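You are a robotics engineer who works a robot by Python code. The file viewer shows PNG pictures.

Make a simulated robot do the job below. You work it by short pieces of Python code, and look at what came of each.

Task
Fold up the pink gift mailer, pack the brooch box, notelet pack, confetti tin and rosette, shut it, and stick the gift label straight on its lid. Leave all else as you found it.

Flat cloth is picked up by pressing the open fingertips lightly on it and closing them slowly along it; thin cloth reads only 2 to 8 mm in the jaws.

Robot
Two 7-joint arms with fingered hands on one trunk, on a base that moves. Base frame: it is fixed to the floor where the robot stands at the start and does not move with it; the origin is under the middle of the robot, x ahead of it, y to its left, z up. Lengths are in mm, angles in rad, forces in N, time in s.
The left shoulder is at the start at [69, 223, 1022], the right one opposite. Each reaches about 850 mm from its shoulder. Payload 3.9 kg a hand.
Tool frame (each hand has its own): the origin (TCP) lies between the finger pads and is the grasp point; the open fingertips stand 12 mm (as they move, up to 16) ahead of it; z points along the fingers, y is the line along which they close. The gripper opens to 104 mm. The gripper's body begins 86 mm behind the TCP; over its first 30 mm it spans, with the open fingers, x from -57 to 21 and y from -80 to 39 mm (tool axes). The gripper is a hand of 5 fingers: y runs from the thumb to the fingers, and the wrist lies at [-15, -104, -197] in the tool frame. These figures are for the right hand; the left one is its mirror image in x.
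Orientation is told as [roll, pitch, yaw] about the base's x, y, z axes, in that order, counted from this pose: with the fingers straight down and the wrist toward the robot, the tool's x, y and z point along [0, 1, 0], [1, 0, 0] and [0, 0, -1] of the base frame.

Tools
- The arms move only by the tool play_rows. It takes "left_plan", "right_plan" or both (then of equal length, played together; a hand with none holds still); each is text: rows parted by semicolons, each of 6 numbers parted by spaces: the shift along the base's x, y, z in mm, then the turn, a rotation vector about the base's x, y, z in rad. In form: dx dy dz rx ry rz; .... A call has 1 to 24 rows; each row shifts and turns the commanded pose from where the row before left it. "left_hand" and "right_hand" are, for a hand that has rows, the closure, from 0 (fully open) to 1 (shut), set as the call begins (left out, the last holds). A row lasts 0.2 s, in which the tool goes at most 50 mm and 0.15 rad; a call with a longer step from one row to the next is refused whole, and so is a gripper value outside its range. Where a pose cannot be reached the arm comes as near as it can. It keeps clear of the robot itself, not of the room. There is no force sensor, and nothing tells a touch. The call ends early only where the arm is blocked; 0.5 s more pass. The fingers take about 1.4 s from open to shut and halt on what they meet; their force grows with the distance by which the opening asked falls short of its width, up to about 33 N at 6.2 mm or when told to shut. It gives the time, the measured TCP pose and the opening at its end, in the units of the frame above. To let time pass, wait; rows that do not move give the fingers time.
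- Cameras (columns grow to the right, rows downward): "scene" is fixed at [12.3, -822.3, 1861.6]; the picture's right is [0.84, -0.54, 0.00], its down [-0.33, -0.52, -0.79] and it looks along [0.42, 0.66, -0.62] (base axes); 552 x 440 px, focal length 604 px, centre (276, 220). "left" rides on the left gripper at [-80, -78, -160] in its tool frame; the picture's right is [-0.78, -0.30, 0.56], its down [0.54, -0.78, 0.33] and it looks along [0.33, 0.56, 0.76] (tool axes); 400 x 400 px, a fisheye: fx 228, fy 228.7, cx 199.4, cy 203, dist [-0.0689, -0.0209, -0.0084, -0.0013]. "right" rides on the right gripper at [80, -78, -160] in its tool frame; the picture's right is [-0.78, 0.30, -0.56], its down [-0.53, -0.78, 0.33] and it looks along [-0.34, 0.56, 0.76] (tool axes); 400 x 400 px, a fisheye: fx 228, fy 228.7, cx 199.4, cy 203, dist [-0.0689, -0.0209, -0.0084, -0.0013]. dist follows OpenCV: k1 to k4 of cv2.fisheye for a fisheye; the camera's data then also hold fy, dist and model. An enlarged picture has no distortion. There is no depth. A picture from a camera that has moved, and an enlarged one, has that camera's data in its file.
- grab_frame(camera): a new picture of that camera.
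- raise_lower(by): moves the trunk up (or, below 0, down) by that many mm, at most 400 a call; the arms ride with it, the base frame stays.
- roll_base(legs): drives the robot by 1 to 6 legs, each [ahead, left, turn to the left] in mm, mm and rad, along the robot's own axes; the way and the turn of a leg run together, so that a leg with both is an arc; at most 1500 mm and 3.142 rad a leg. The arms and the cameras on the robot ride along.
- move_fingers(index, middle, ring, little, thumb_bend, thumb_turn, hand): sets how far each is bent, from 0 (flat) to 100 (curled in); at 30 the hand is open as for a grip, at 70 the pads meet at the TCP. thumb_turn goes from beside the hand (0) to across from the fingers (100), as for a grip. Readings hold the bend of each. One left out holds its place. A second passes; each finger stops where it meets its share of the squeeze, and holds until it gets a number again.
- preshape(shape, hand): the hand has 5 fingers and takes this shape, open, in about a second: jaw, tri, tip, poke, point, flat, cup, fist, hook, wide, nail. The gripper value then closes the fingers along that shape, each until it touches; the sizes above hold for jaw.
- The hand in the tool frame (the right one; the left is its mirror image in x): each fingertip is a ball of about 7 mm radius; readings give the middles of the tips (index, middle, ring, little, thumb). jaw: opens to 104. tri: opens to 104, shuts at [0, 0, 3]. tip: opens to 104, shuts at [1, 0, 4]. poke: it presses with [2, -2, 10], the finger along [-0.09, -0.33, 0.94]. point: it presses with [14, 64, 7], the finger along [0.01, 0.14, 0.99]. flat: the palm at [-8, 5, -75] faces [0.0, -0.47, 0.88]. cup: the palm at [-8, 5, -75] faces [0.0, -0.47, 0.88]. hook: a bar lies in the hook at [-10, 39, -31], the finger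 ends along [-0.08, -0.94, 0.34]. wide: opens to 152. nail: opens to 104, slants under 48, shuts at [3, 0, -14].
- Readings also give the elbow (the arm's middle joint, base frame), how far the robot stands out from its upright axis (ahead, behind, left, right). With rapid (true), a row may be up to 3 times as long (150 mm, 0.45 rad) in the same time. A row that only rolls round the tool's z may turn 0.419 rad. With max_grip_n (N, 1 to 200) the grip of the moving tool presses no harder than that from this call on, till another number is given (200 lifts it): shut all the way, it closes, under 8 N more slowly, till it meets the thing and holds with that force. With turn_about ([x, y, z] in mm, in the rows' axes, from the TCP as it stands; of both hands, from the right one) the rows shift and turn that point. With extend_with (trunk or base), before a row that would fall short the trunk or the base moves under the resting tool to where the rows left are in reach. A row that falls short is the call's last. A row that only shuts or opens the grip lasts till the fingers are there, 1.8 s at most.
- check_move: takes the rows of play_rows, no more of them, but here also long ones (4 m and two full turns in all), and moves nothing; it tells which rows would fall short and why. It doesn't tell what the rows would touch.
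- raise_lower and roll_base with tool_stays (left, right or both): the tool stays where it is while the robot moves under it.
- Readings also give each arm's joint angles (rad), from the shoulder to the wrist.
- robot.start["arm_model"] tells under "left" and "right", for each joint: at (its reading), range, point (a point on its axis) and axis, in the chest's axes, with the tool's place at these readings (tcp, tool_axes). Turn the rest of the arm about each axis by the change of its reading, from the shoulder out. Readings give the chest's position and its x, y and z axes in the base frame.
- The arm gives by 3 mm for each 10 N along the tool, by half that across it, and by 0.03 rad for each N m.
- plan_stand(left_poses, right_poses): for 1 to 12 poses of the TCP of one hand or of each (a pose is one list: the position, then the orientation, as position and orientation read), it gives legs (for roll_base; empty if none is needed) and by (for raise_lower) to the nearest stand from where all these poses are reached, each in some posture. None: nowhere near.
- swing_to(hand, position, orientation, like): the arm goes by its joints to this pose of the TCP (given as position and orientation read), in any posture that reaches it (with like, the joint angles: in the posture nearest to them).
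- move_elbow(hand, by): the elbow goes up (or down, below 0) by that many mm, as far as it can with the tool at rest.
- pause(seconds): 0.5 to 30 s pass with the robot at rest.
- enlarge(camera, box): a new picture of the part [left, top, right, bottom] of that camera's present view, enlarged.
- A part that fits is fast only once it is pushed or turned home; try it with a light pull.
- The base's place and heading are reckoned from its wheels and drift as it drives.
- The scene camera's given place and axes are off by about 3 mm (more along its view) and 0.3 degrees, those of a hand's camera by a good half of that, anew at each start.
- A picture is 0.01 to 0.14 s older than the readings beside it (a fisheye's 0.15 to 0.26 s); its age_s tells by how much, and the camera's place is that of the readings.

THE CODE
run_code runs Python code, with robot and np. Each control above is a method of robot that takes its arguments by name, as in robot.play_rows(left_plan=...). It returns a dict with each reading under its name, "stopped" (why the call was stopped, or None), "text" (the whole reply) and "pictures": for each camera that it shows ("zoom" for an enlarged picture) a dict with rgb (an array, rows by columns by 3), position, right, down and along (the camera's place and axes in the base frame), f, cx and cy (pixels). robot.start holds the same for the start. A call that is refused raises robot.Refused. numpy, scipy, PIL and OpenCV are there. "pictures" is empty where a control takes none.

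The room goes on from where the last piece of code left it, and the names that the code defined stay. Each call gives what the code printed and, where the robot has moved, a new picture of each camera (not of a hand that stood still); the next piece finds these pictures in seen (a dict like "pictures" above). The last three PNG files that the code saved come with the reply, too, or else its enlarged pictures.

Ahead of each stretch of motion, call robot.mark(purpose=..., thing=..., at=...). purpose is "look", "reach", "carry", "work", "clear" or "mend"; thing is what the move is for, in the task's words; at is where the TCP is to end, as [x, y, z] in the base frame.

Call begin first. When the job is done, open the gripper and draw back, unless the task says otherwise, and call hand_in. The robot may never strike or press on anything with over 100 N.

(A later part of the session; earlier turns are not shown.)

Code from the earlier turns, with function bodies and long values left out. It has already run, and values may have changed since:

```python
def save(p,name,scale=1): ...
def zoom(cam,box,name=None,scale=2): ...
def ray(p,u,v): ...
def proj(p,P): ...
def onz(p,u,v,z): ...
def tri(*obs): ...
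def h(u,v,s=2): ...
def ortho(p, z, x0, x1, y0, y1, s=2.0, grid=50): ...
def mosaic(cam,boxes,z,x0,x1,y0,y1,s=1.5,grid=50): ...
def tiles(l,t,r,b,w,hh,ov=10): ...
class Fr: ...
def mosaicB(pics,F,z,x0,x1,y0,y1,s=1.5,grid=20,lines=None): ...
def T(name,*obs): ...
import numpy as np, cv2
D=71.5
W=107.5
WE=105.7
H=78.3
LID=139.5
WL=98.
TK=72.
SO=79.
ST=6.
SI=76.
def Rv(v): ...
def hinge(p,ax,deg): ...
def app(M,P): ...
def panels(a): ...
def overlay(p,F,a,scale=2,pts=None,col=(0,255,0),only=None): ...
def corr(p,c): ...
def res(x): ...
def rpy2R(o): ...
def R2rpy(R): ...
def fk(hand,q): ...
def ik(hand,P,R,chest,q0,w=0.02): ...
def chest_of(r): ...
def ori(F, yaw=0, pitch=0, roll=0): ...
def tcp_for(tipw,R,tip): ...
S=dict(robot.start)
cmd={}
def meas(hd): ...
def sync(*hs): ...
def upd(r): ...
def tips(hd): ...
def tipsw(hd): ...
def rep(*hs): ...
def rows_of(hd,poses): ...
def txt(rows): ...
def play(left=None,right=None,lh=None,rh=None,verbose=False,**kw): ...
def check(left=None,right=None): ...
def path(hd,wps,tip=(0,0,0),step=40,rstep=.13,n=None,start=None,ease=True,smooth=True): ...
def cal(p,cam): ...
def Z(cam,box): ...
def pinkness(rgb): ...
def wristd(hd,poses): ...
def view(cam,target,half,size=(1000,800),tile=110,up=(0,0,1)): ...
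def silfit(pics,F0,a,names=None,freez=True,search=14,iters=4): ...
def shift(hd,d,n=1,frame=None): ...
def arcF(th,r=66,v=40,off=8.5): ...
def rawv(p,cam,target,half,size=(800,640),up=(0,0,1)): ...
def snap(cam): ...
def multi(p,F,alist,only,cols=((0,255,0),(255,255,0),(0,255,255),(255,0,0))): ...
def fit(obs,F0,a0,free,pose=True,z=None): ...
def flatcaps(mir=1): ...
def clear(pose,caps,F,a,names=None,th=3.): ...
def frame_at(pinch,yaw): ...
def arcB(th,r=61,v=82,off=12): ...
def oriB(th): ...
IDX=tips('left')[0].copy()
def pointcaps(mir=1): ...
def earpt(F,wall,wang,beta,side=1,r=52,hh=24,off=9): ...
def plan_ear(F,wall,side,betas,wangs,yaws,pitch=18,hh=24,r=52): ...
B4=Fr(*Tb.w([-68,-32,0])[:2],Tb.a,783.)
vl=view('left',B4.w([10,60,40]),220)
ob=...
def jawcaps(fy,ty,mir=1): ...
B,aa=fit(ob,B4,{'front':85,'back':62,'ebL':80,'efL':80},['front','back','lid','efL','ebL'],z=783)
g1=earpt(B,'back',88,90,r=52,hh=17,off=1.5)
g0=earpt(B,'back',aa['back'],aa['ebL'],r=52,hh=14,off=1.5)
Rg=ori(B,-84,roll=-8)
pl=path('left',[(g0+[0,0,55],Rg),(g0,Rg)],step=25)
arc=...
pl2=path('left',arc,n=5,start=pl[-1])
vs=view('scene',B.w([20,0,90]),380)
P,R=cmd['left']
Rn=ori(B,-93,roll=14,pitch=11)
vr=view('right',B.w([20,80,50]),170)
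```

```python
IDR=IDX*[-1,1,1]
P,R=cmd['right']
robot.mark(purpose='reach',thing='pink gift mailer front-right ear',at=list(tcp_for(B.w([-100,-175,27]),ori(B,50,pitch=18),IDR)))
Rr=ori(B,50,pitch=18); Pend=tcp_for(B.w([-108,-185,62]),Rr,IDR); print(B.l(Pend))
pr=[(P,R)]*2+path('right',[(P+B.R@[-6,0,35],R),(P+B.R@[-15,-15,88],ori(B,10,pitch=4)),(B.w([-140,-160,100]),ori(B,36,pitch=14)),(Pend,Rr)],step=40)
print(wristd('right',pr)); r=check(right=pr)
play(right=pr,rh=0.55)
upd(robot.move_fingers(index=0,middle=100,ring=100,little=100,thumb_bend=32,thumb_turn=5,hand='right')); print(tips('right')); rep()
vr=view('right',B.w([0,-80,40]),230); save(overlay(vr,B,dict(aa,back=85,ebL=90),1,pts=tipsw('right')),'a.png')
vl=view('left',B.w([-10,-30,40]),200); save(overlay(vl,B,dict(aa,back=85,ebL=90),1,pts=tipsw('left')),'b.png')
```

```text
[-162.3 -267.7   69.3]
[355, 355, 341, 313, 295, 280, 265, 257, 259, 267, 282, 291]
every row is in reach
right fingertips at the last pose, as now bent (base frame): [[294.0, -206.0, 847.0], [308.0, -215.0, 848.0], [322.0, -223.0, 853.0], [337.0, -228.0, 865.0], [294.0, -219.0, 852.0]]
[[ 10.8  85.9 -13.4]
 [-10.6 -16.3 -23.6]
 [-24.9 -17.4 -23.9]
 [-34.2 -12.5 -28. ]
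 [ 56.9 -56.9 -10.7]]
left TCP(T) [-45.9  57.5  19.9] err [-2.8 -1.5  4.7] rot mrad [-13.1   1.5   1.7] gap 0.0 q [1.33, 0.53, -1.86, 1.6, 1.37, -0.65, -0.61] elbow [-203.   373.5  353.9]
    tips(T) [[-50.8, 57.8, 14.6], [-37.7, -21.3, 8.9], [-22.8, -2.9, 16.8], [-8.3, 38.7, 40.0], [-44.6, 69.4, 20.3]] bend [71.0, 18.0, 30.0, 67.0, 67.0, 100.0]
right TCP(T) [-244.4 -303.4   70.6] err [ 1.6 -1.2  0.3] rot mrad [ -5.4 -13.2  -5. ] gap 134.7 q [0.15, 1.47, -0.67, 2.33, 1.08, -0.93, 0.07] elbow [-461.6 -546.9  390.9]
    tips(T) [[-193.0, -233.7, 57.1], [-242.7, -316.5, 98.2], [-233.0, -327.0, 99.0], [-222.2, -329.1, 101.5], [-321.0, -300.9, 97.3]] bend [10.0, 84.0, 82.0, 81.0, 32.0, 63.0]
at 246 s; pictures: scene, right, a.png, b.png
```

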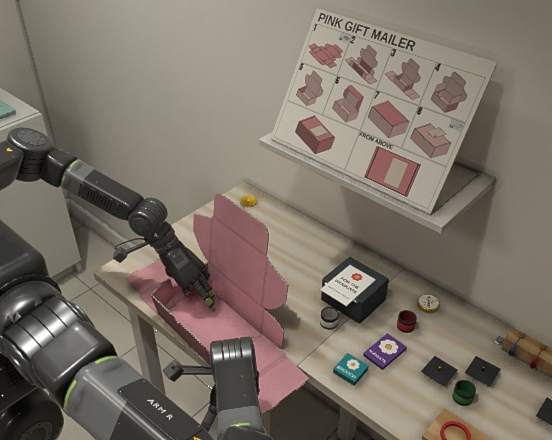

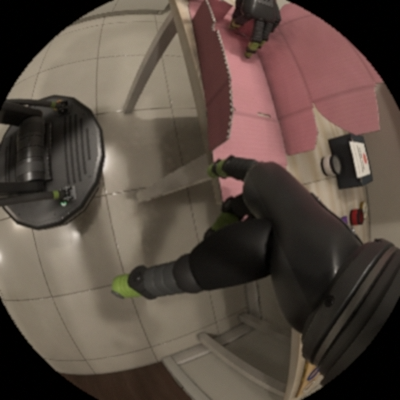

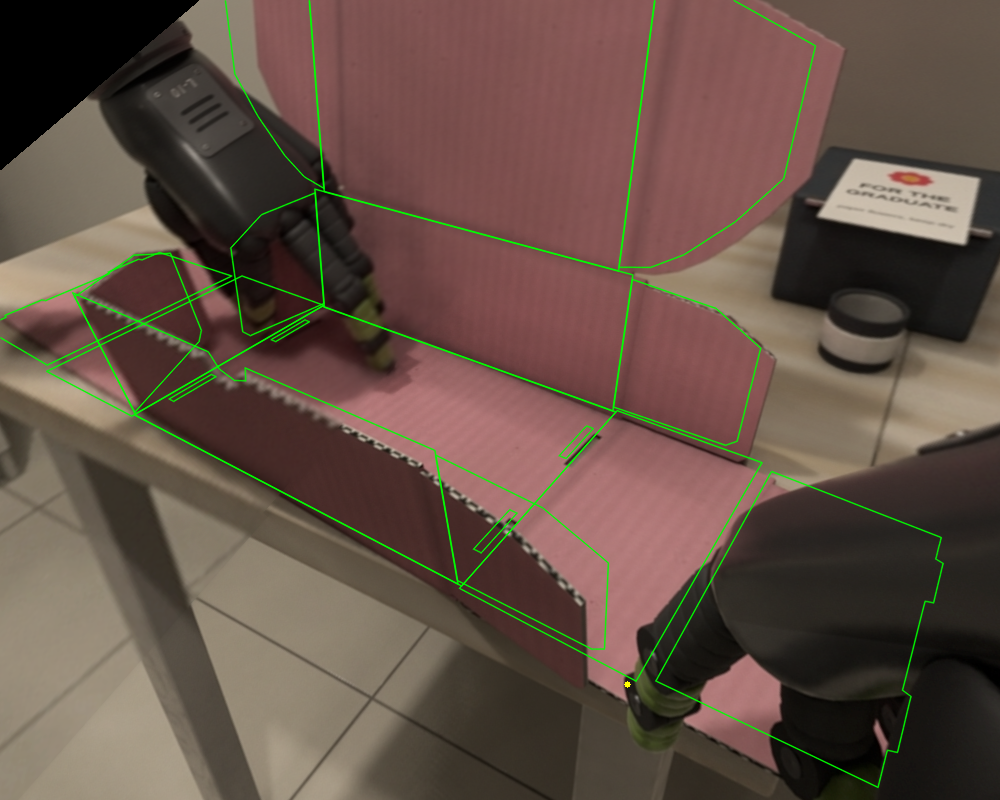

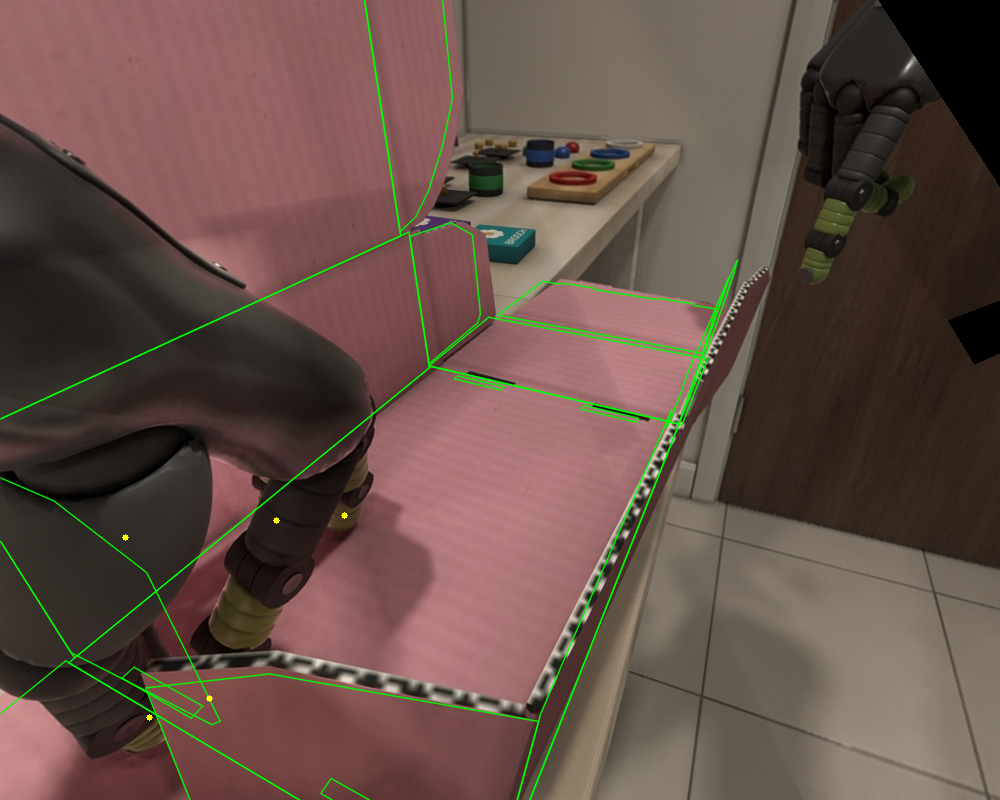

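```python
import inspect
print(D,W,WE,H,LID,WL,TK,SO,ST,SI)
print(panels({}).keys())
for k,v in panels({}).items(): print(k,np.round(v,1).tolist())
rep()
vs=view('scene',B.w([20,0,20]),330); 
vr=view('right',B.w([0,-60,20]),230)
vl=view('left',B.w([0,-40,20]),230)
a1=dict(aa); a1['back']=84; a1['efR']=-8; a1['lid']=-80
save(overlay(vs,B,a1,1),'a.png'); save(overlay(vr,B,a1,1),'b.png'); save(overlay(vl,B,a1,1),'c.png')
```

```text
71.5 107.5 105.7 78.3 139.5 98.0 72.0 79.0 6.0 76.0
dict_keys(['base', 'front', 'back', 'lid', 'tuck', 'efL', 'ebL', 'wL', 'sL', 'iL', 'slotL1', 'slotL-1', 'efR', 'ebR', 'wR', 'sR', 'iR', 'slotR1', 'slotR-1'])
base [[-71.5, -107.5, 0.0], [71.5, -107.5, 0.0], [71.5, 107.5, 0.0], [-71.5, 107.5, 0.0]]
front [[-71.5, -105.7, 0.0], [-71.5, 105.7, 0.0], [-149.8, 105.7, 0.0], [-149.8, 11.0, 0.0], [-141.8, 8.0, 0.0], [-138.8, 0.0, 0.0], [-141.8, -8.0, 0.0], [-149.8, -11.0, 0.0], [-149.8, -105.7, 0.0]]
back [[71.5, -105.7, 0.0], [71.5, 105.7, 0.0], [149.8, 105.7, 0.0], [149.8, -105.7, 0.0]]
lid [[149.8, -98.0, 0.0], [149.8, 98.0, 0.0], [289.3, 98.0, 0.0], [289.3, -98.0, 0.0]]
tuck [[289.3, -93.0, 0.0], [289.3, 93.0, 0.0], [343.3, 93.0, 0.0], [356.3, 87.0, 0.0], [361.3, 74.0, 0.0], [361.3, -74.0, 0.0], [356.3, -87.0, 0.0], [343.3, -93.0, 0.0]]
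efL [[-74.0, 105.7, 0.0], [-75.0, 167.7, 0.0], [-79.5, 172.7, 0.0], [-131.5, 172.7, 0.0], [-144.5, 148.7, 0.0], [-147.5, 105.7, 0.0]]
ebL [[74.0, 105.7, 0.0], [75.0, 167.7, 0.0], [79.5, 172.7, 0.0], [131.5, 172.7, 0.0], [144.5, 148.7, 0.0], [147.5, 105.7, 0.0]]
wL [[151.8, 98.0, 0.0], [155.8, 114.0, 0.0], [165.8, 129.0, 0.0], [185.8, 149.0, 0.0], [207.8, 165.0, 0.0], [257.8, 165.0, 0.0], [282.3, 98.0, 0.0]]
sL [[-73.0, 107.5, 0.0], [73.0, 107.5, 0.0], [73.0, 186.5, 0.0], [-73.0, 186.5, 0.0]]
iL [[-69.0, 192.5, 0.0], [69.0, 192.5, 0.0], [66.0, 268.5, 0.0], [51.0, 268.5, 0.0], [50.0, 271.5, 0.0], [25.0, 271.5, 0.0], [24.0, 268.5, 0.0], [-24.0, 268.5, 0.0], [-25.0, 271.5, 0.0], [-50.0, 271.5, 0.0], [-51.0, 268.5, 0.0], [-66.0, 268.5, 0.0]]
slotL1 [[23.0, 100.0, 0.0], [52.0, 100.0, 0.0], [52.0, 104.0, 0.0], [23.0, 104.0, 0.0]]
slotL-1 [[-23.0, 100.0, 0.0], [-52.0, 100.0, 0.0], [-52.0, 104.0, 0.0], [-23.0, 104.0, 0.0]]
efR [[-74.0, -105.7, 0.0], [-75.0, -167.7, 0.0], [-79.5, -172.7, 0.0], [-131.5, -172.7, 0.0], [-144.5, -148.7, 0.0], [-147.5, -105.7, 0.0]]
ebR [[74.0, -105.7, 0.0], [75.0, -167.7, 0.0], [79.5, -172.7, 0.0], [131.5, -172.7, 0.0], [144.5, -148.7, 0.0], [147.5, -105.7, 0.0]]
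wR [[151.8, -98.0, 0.0], [155.8, -114.0, 0.0], [165.8, -129.0, 0.0], [185.8, -149.0, 0.0], [207.8, -165.0, 0.0], [257.8, -165.0, 0.0], [282.3, -98.0, 0.0]]
sR [[-73.0, -107.5, 0.0], [73.0, -107.5, 0.0], [73.0, -186.5, 0.0], [-73.0, -186.5, 0.0]]
iR [[-69.0, -192.5, 0.0], [69.0, -192.5, 0.0], [66.0, -268.5, 0.0], [51.0, -268.5, 0.0], [50.0, -271.5, 0.0], [25.0, -271.5, 0.0], [24.0, -268.5, 0.0], [-24.0, -268.5, 0.0], [-25.0, -271.5, 0.0], [-50.0, -271.5, 0.0], [-51.0, -268.5, 0.0], [-66.0, -268.5, 0.0]]
slotR1 [[23.0, -100.0, 0.0], [52.0, -100.0, 0.0], [52.0, -104.0, 0.0], [23.0, -104.0, 0.0]]
slotR-1 [[-23.0, -100.0, 0.0], [-52.0, -100.0, 0.0], [-52.0, -104.0, 0.0], [-23.0, -104.0, 0.0]]
left TCP(T) [-45.9  57.5  19.9] err [-2.8 -1.5  4.7] rot mrad [-13.1   1.5   1.7] gap 0.0 q [1.33, 0.53, -1.86, 1.6, 1.37, -0.65, -0.61] elbow [-203.   373.5  353.9]
    tips(T) [[-50.8, 57.8, 14.6], [-37.7, -21.3, 8.9], [-22.8, -2.9, 16.8], [-8.3, 38.7, 40.0], [-44.6, 69.4, 20.3]] bend [71.0, 18.0, 30.0, 67.0, 67.0, 100.0]
right TCP(T) [-244.4 -303.4   70.6] err [ 1.6 -1.2  0.3] rot mrad [ -5.4 -13.2  -5. ] gap 134.7 q [0.15, 1.47, -0.67, 2.33, 1.08, -0.93, 0.07] elbow [-461.6 -546.9  390.9]
    tips(T) [[-193.0, -233.7, 57.1], [-242.7, -316.5, 98.2], [-233.0, -327.0, 99.0], [-222.2, -329.1, 101.5], [-321.0, -300.9, 97.3]] bend [10.0, 84.0, 82.0, 81.0, 32.0, 63.0]
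at 246 s; pictures: a.png, b.png, c.png
```

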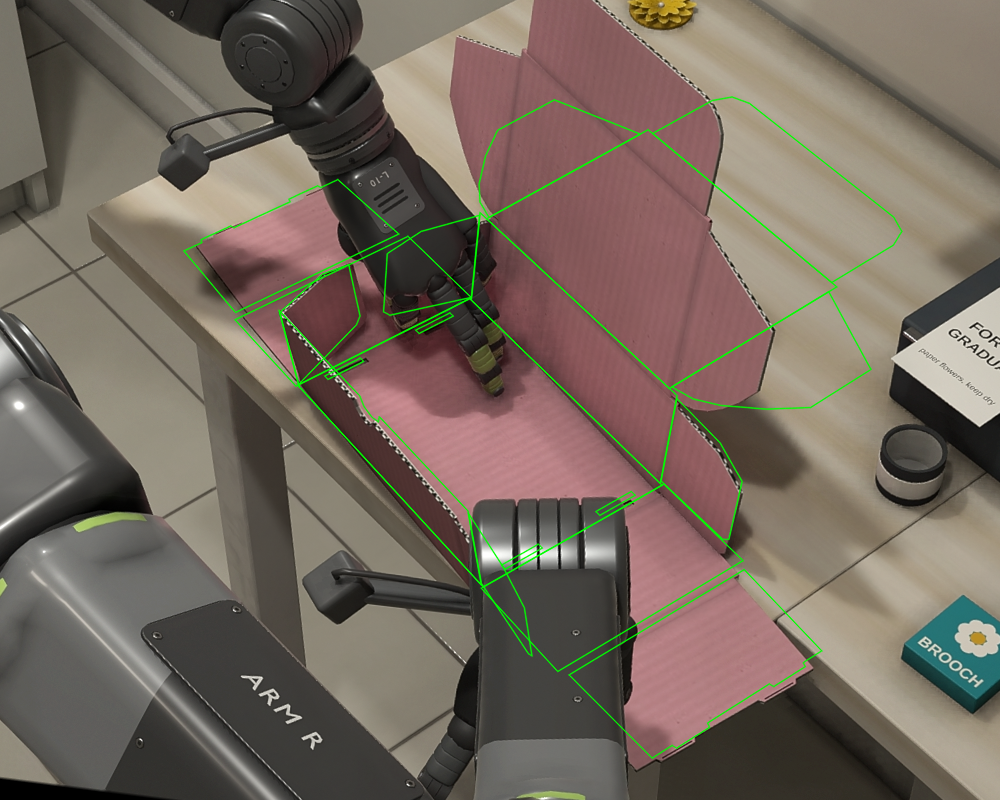

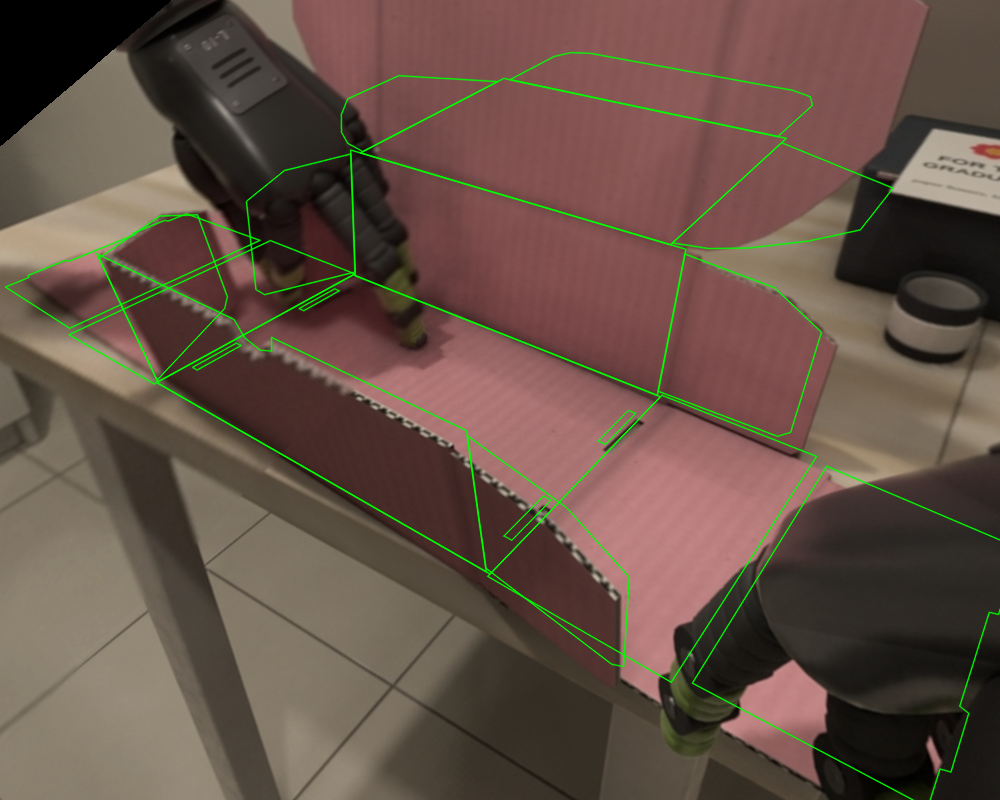

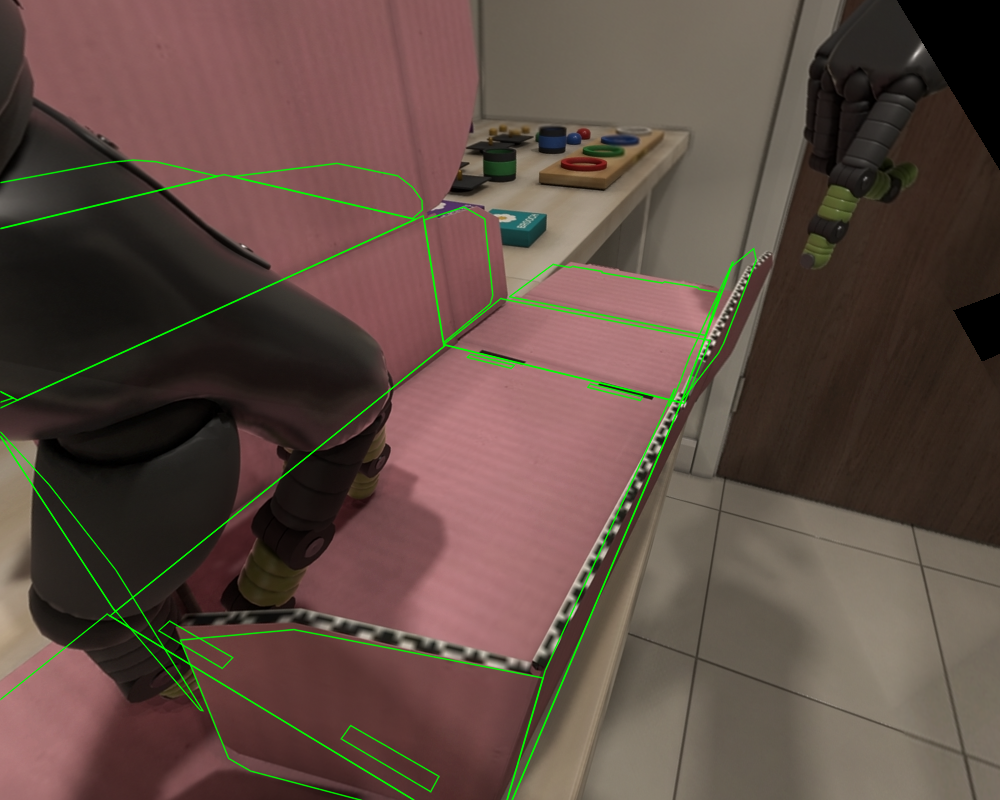

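```python
obs=[(vs,(811,667),'iR',2),(vs,(638,768),'iR',11),(vs,(198,247),'iL',11),(vs,(741,490),'ebR',3),(vs,(722,552),'ebR',2),(vs,(711,222),'lid',3),(vs,(527,52),'lid',2),(vs,(284,313),'front',2),
(vr,(836,345),'ebR',3),(vr,(799,455),'ebR',2),(vr,(619,598),'efR',3),(vr,(617,686),'efR',2),(vr,(27,278),'iL',11),(vr,(103,257),'front',2),(vl,(770,253),'efR',3),(vl,(498,219),'ebR',3),(vl,(535,668),'front',2)]
a1=dict(aa); a1['back']=84; a1['efR']=-8; a1['ebR']=0; a1['lid']=0
B2,a2=fit(obs,B,a1,['front','back','efR','ebR','lid'],z=783)
save(overlay(vs,B2,a2,1),'a.png'); save(overlay(vr,B2,a2,1),'b.png'); save(overlay(vl,B2,a2,1),'c.png')
```

```text
fit T [-69.7 -48.8   1. ] yaw -5.73 {'front': 81.3, 'back': 77.4, 'ebL': 78.3, 'efL': 73.5, 'lid': 8.0, 'efR': -6.3, 'ebR': 4.2} res mm [2.3 1.3 1.3 2.4 1.4 1.2 2.2 2.3 0.4 2.2 0.6 1.8 1.9 2.  5.5 1.8 1.6]
at 246 s; pictures: a.png, b.png, c.png
```

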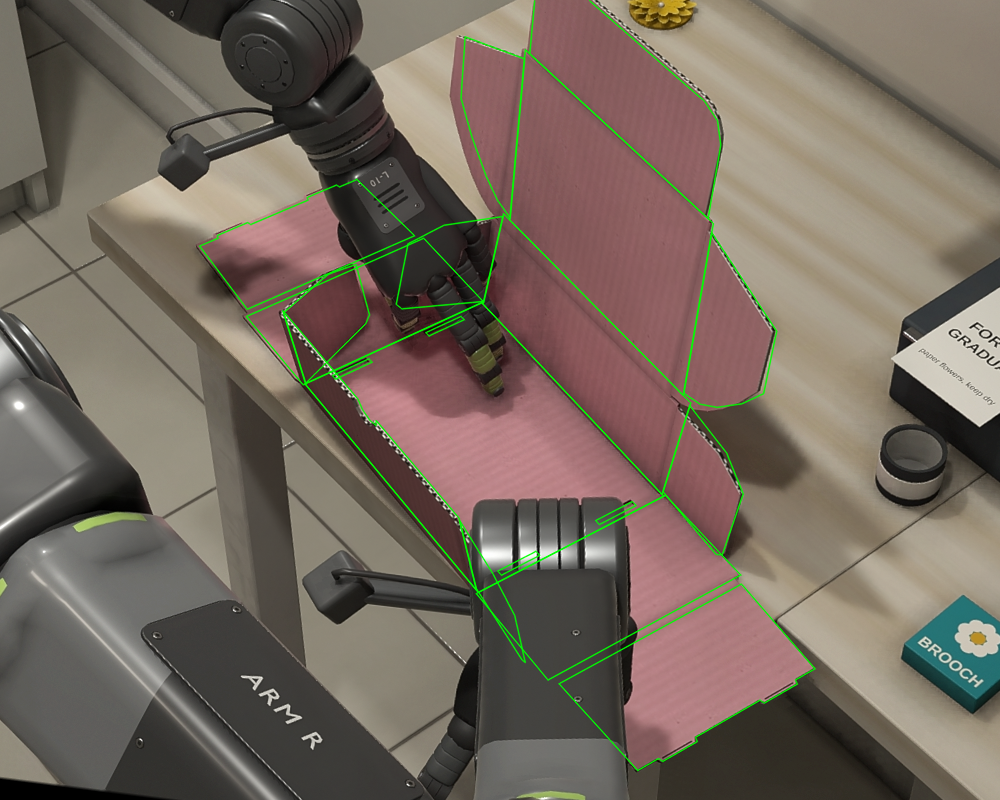

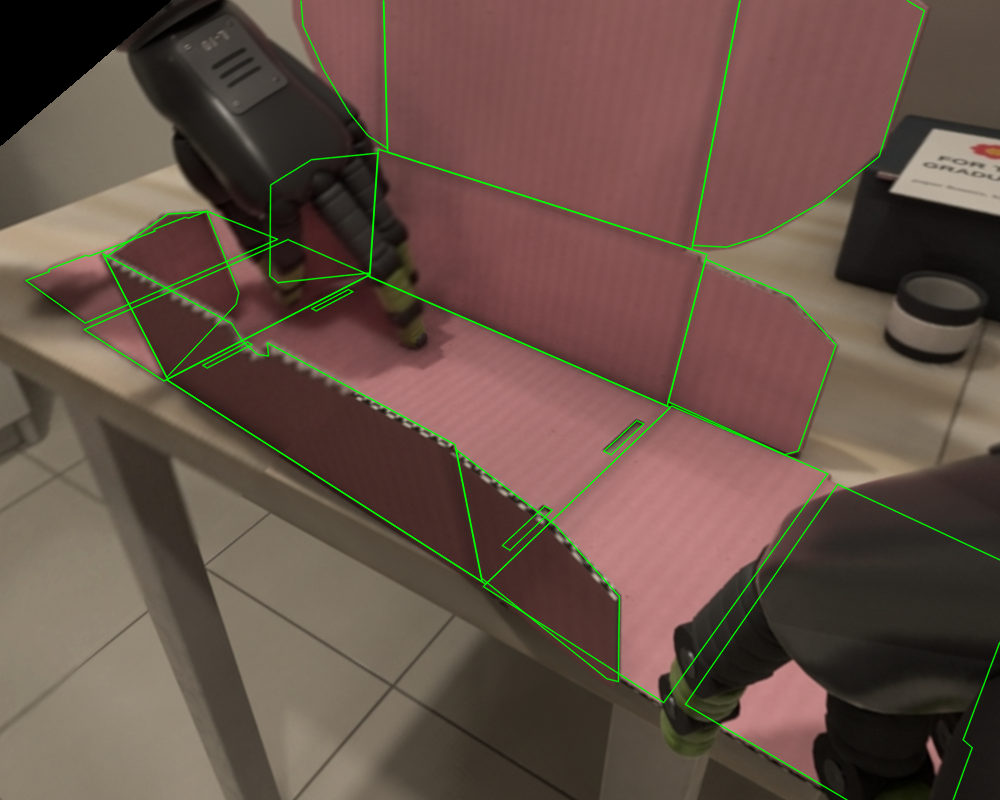

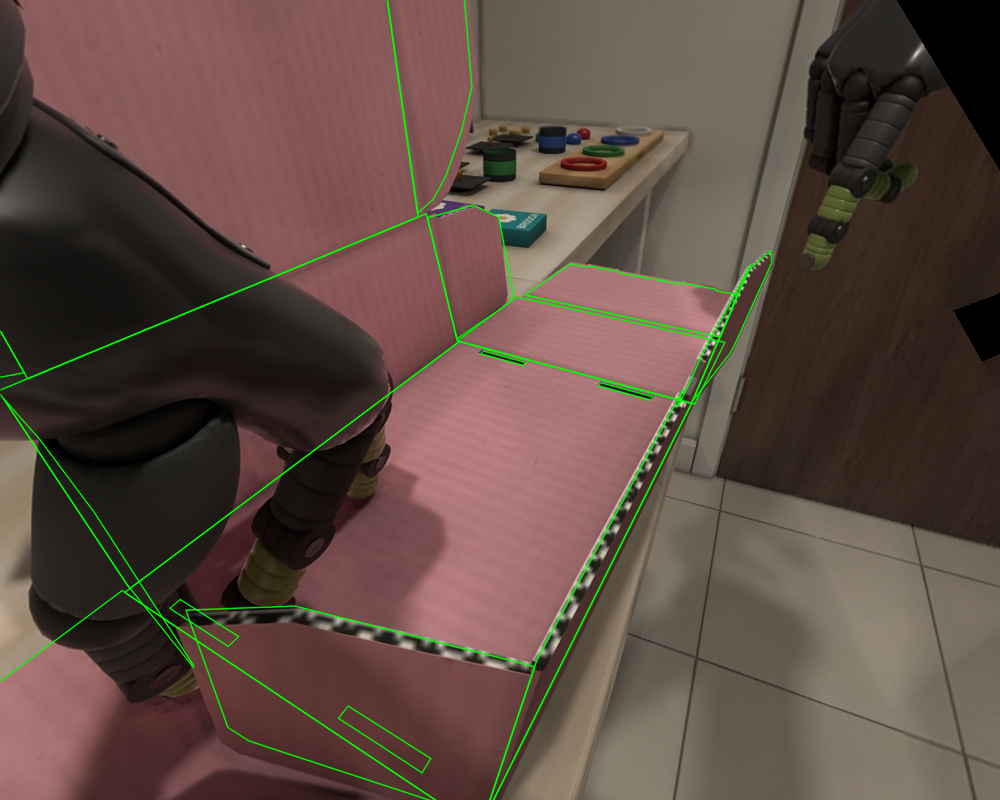

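```python
obs+= [(vr,(688,255),'back',3),(vs,(675,400),'back',3)]
B,aa=fit(obs,B2,a2,['front','back','efR','ebR','lid'],z=783)
print(tips('right'),IDR)
bs=[-16,12,40,65,90,110,128,146]; ys=[50,52,60,70,80,88,94,98]
wps=[(earpt(B,'front',aa['front'],b,side=-1,hh=26),ori(B,y,pitch=18)) for b,y in zip(bs,ys)]
print(B.l(np.array([w[0] for w in wps])))
print('now',B.l(tipsw('right')[0]))
pr=path('right',wps,tip=IDR,step=17)
print(len(pr),wristd('right',pr))
for (p,R),b in zip(wps,bs):
    a=dict(aa); a['efR']=b
    print(b,clear((tcp_for(p,R,IDR),R),pointcaps(-1),B,a,['front','back','lid','efR','ebR','wR','sR','iR','base']))
check(right=pr)
```

```text
fit T [-69.9 -48.1   1. ] yaw -5.69 {'front': 81.6, 'back': 83.2, 'ebL': 78.3, 'efL': 73.5, 'lid': -1.2, 'efR': -6.2, 'ebR': 0.0} res mm [1.7 1.3 1.2 2.5 2.6 0.9 3.  2.7 1.3 3.7 1.2 2.  2.5 2.3 5.5 1.8 1.1 4.4 4.4]
[[ 10.8  85.9 -13.4]
 [-10.6 -16.3 -23.6]
 [-24.9 -17.4 -23.9]
 [-34.2 -12.5 -28. ]
 [ 56.9 -56.9 -10.7]] [ 11.6  95.7 -23.4]
[[ -98.1 -153.2   22.3]
 [ -73.3 -158.4   26. ]
 [ -49.1 -151.3   29.6]
 [ -32.5 -135.8   32.1]
 [ -23.9 -114.7   33.3]
 [ -23.9  -96.4   33.3]
 [ -29.3  -80.8   32.5]
 [ -39.2  -67.6   31.1]]
now [-104.1 -196.9   56.1]
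13 [292, 296, 299, 303, 320, 341, 363, 386, 406, 422, 433, 437, 437]
-16 {'base': (49, 2), 'front': (44, 2), 'back': (169, 2), 'lid': (186, 2), 'efR': (1, 2), 'ebR': (163, 2), 'wR': (178, 7), 'sR': (25, 2), 'iR': (46, 2), 'table': 19}
12 {'base': (48, 2), 'front': (44, 2), 'back': (147, 2), 'lid': (165, 2), 'efR': (0, 2), 'ebR': (138, 2), 'wR': (155, 7), 'sR': (18, 2), 'iR': (35, 2), 'table': 22}
40 {'base': (44, 2), 'front': (44, 2), 'back': (123, 2), 'lid': (140, 2), 'efR': (0, 2), 'ebR': (109, 7), 'wR': (120, 7), 'sR': (22, 2), 'iR': (37, 3), 'table': 26}
65 {'base': (34, 2), 'front': (40, 0), 'back': (103, 2), 'lid': (118, 7), 'efR': (0, 2), 'ebR': (79, 7), 'wR': (86, 7), 'sR': (24, 2), 'iR': (40, 3), 'table': 29}
90 {'base': (26, 2), 'front': (31, 0), 'back': (80, 7), 'lid': (84, 7), 'efR': (0, 2), 'ebR': (56, 7), 'wR': (57, 7), 'sR': (25, 2), 'iR': (41, 3), 'table': 30}
110 {'base': (25, 2), 'front': (23, 0), 'back': (58, 7), 'lid': (61, 7), 'efR': (0, 2), 'ebR': (44, 7), 'wR': (44, 7), 'sR': (27, 2), 'iR': (43, 3), 'table': 30}
128 {'base': (25, 2), 'front': (15, 0), 'back': (48, 7), 'lid': (49, 7), 'efR': (0, 2), 'ebR': (42, 7), 'wR': (43, 7), 'sR': (34, 2), 'iR': (50, 3), 'table': 29}
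146 {'base': (23, 2), 'front': (6, 0), 'back': (50, 7), 'lid': (50, 7), 'efR': (0, 2), 'ebR': (47, 8), 'wR': (49, 10), 'sR': (39, 3), 'iR': (58, 4), 'table': 28}
every row is in reach
right fingertips at the last pose, as now bent (base frame): [[377.0, -6.0, 809.0], [425.0, -90.0, 850.0], [439.0, -86.0, 851.0], [447.0, -77.0, 853.0], [374.0, -151.0, 849.0]]
at 246 s; pictures: scene
```

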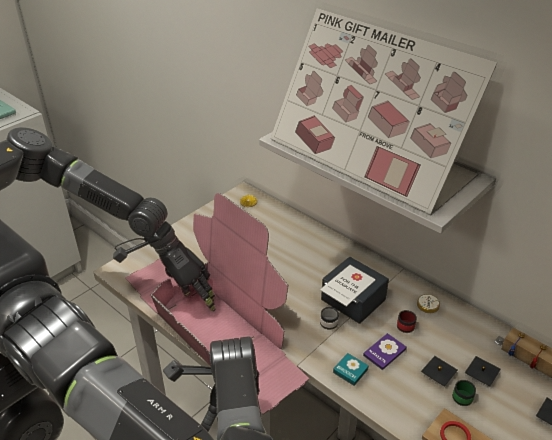

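```python
robot.mark(purpose='work',thing='front right ear of the pink gift mailer',at=pr[-1][0].round().tolist())
r=upd(robot.move_fingers(index=0,middle=100,ring=100,little=100,thumb_bend=32,thumb_turn=5,hand='right'))
print(S['right_bend'],tips('right'))
if S['right_bend'][5]>25:
    r=upd(robot.pause(seconds=.5)); print(S['right_bend'],tips('right'))
if S['right_bend'][5]<25:
    r=play(right=pr); rep()
    vs=view('scene',B.w([20,0,20]),300); vl=view('left',B.w([0,-40,20]),200)
    a=dict(aa); a['efR']=146
    save(overlay(vs,B,a,1),'a.png'); save(overlay(vl,B,a,1),'b.png')
```

```text
[0.0, 96.0, 95.0, 92.0, 32.0, 15.0] [[ 12.8  96.6 -25.2]
 [-10.  -13.4 -52. ]
 [-22.9 -18.2 -55.5]
 [-33.2 -19.  -52.5]
 [102.1 -36.  -59.8]]
left TCP(T) [-45.4  57.   18.2] err [-2.3 -2.1  3. ] rot mrad [-12.1   1.5  -5.3] gap 0.0 q [1.33, 0.53, -1.86, 1.6, 1.37, -0.65, -0.62] elbow [-201.8  372.7  354.2]
    tips(T) [[-50.2, 57.3, 13.6], [-39.2, -25.3, 8.5], [-22.6, -3.6, 15.0], [-8.4, 35.9, 37.3], [-43.3, 66.8, 18.1]] bend [71.0, 16.0, 30.0, 67.0, 67.0, 100.0]
right TCP(T) [ -98.9 -207.9   40.2] err [1.1 1.3 0.8] rot mrad [ 10.4  -7.3 -11.8] gap 145.3 q [0.69, 0.78, -0.88, 1.75, 1.24, -1.42, -0.87] elbow [-322.2 -441.6  248. ]
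    tips(T) [[-119.5, -112.2, 32.9], [-89.8, -196.7, 97.2], [-74.7, -197.8, 103.5], [-63.6, -196.6, 108.0], [-205.8, -217.4, 117.4]] bend [1.0, 100.0, 100.0, 100.0, 33.0, 6.0]
at 252 s; pictures: scene, right, a.png, b.png
```

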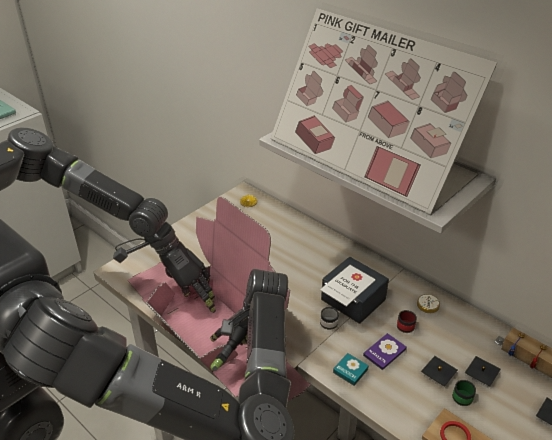

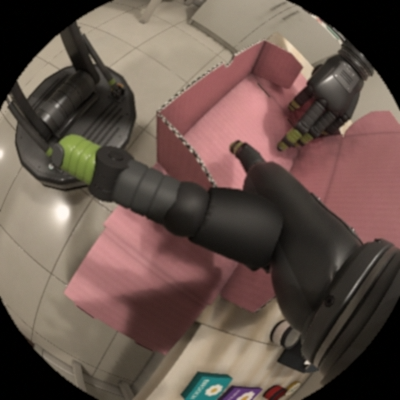

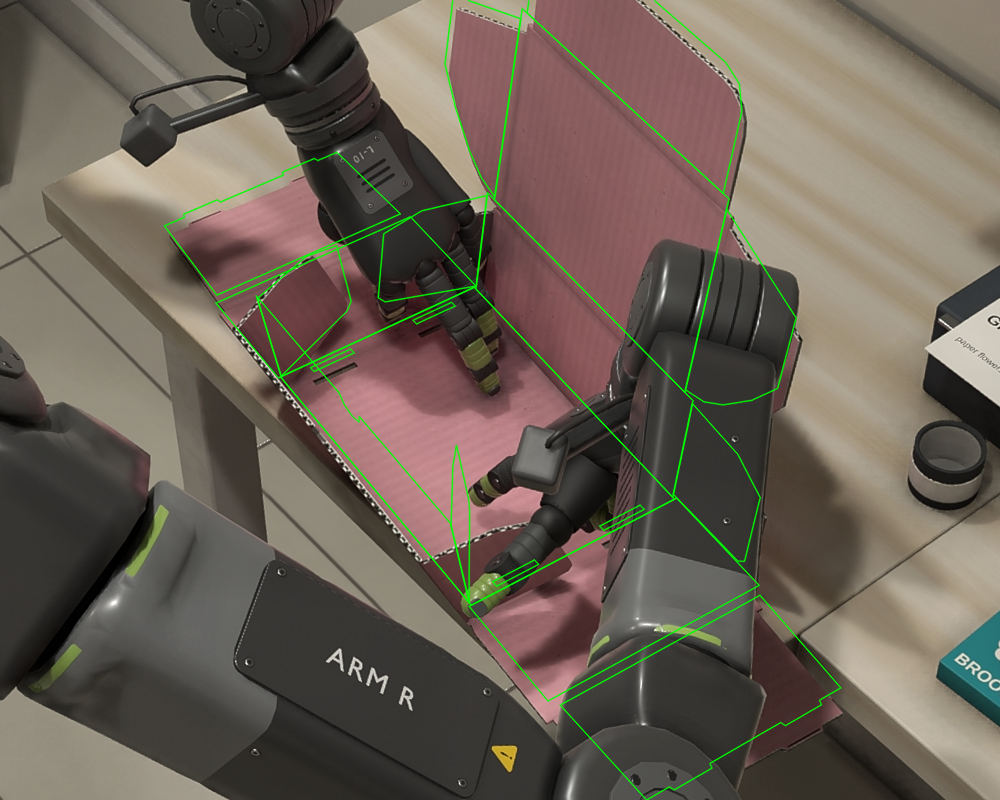

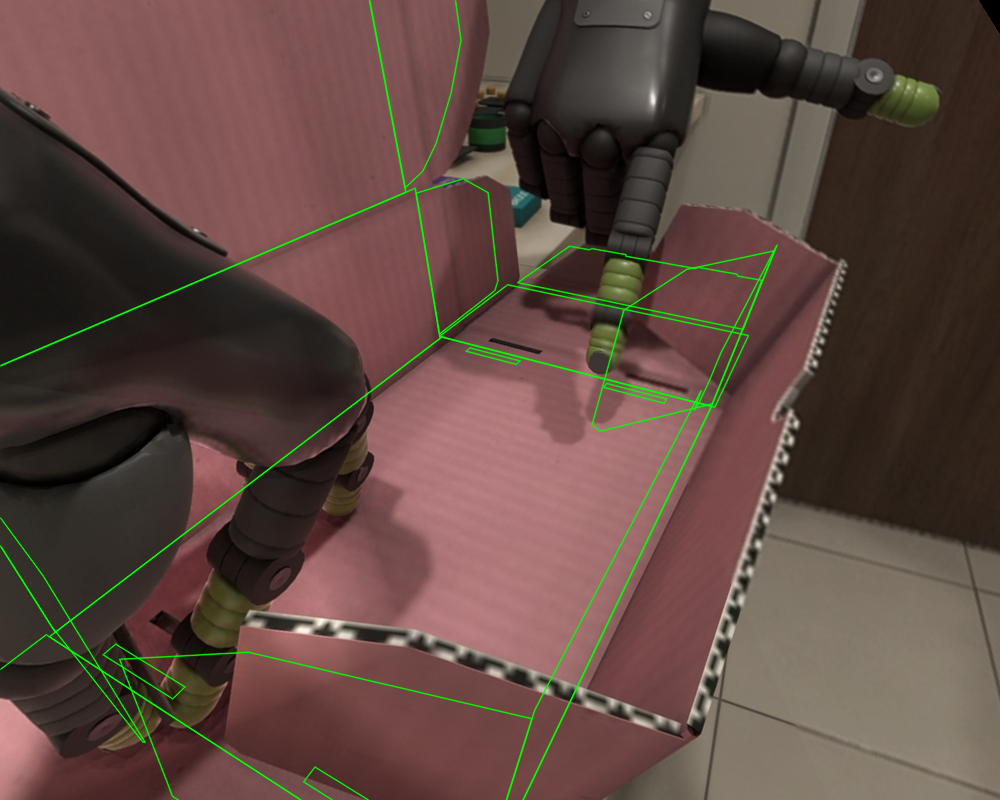

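```python
vr=view('right',B.w([-30,-40,20]),230,up=B.R@np.array([0,1,0.]))
vl=view('left',B.w([-10,-30,20]),220)
vs=view('scene',B.w([0,0,20]),300)
save(vs,'a.png'); save(vr,'b.png'); save(vl,'c.png')
```

```text
at 252 s; pictures: a.png, b.png, c.png
```

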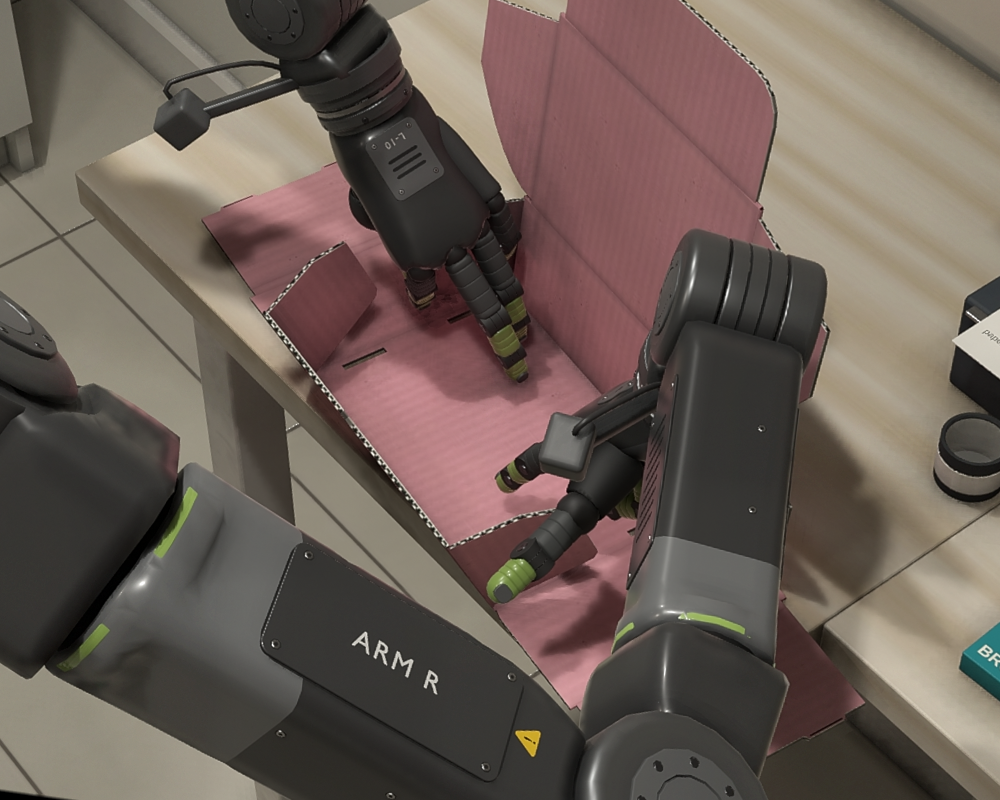

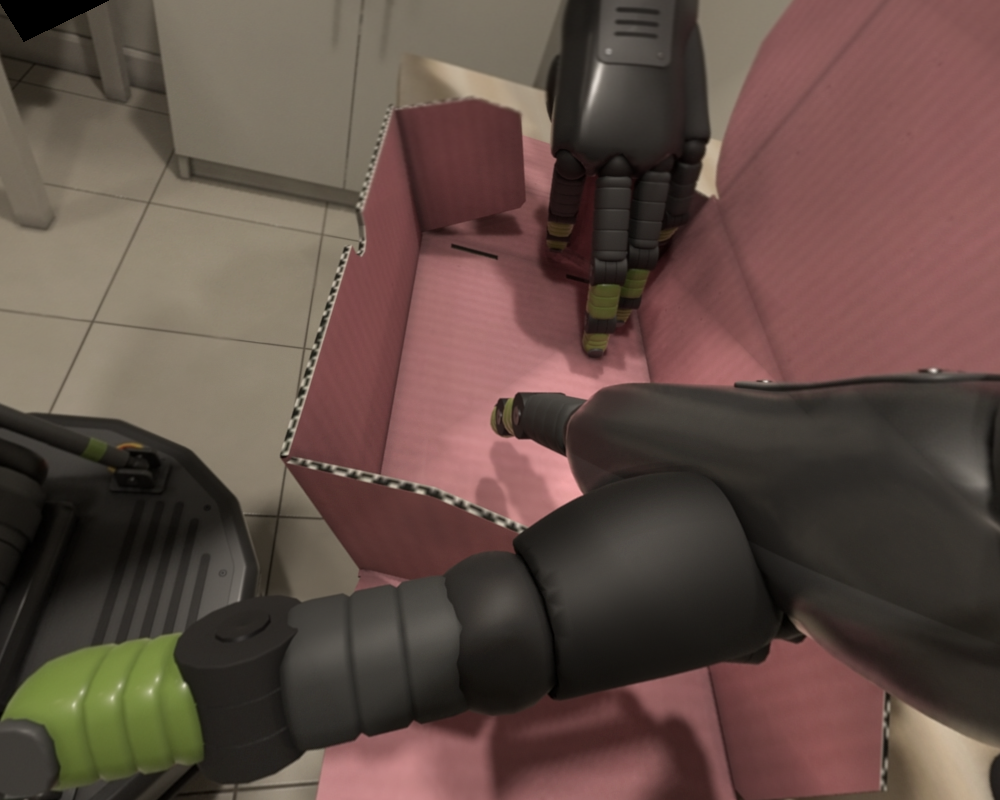

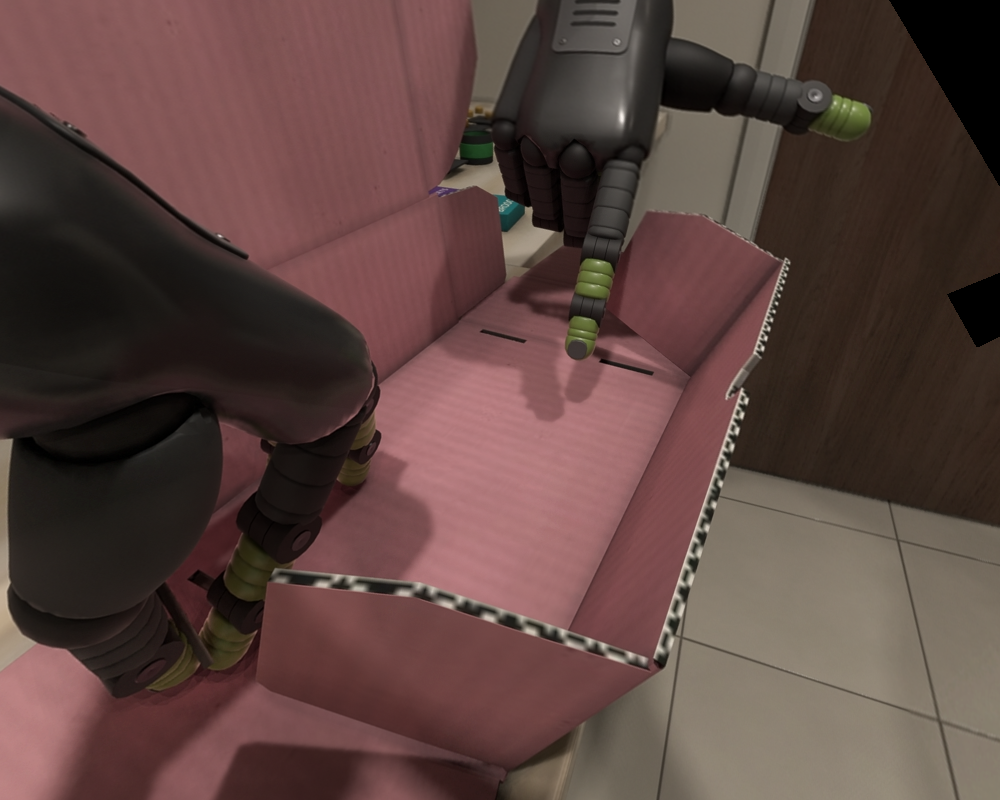

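```python
obs=[(vs,(863,704),'iR',2),(vs,(203,220),'iL',11),(vs,(268,313),'front',2),(vs,(449,546),'front',8),(vs,(344,243),'efL',3),(vs,(595,550),'efR',2),(vs,(562,22),'lid',2),(vs,(759,204),'lid',3),
(vr,(393,107),'front',2),(vr,(286,457),'front',8),(vr,(520,112),'efL',3),(vr,(422,231),'base',3),(vr,(360,572),'base',0),(vr,(884,789),'ebR',3),
(vl,(786,260),'front',8),(vl,(660,665),'front',2),(vl,(646,212),'efR',3),(vl,(688,376),'base',0),(vl,(272,576),'efL',3),(vl,(496,197),'ebR',3),(vl,(505,281),'ebR',2),(vl,(508,768),'base',3)]
a1=dict(aa); a1.update(front=60,efR=60)
B2,a2=fit(obs,B,a1,['front','back','efR','ebR','lid','efL'],z=783)
save(overlay(vs,B2,a2,1),'a.png'); save(overlay(vr,B2,a2,1),'b.png'); save(overlay(vl,B2,a2,1),'c.png')
print(B2.l(tipsw('left')),B2.l(tipsw('right')))
```

```text
fit T [-76.6 -61.3   1. ] yaw -6.75 {'front': 68.7, 'back': 81.5, 'ebL': 78.3, 'efL': 70.9, 'lid': 2.6, 'efR': 78.1, 'ebR': -1.5} res mm [1.4 1.  1.7 0.9 1.4 1.9 4.6 4.3 1.1 0.7 1.2 2.4 0.6 1.1 2.8 1.6 1.6 2.9 0.4 0.6 5.9 2.2]
[[ 12.3 120.9  12.6]
 [ 32.9  40.2   7.5]
 [ 46.8  63.6  14. ]
 [ 56.3 104.5  36.3]
 [ 18.  131.2  17.1]] [[ -36.6  -55.6   31.9]
 [   2.8 -136.    96.2]
 [  17.9 -135.4  102.5]
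 [  28.8 -132.9  107. ]
 [-110.  -170.2  116.4]]
at 252 s; pictures: a.png, b.png, c.png
```

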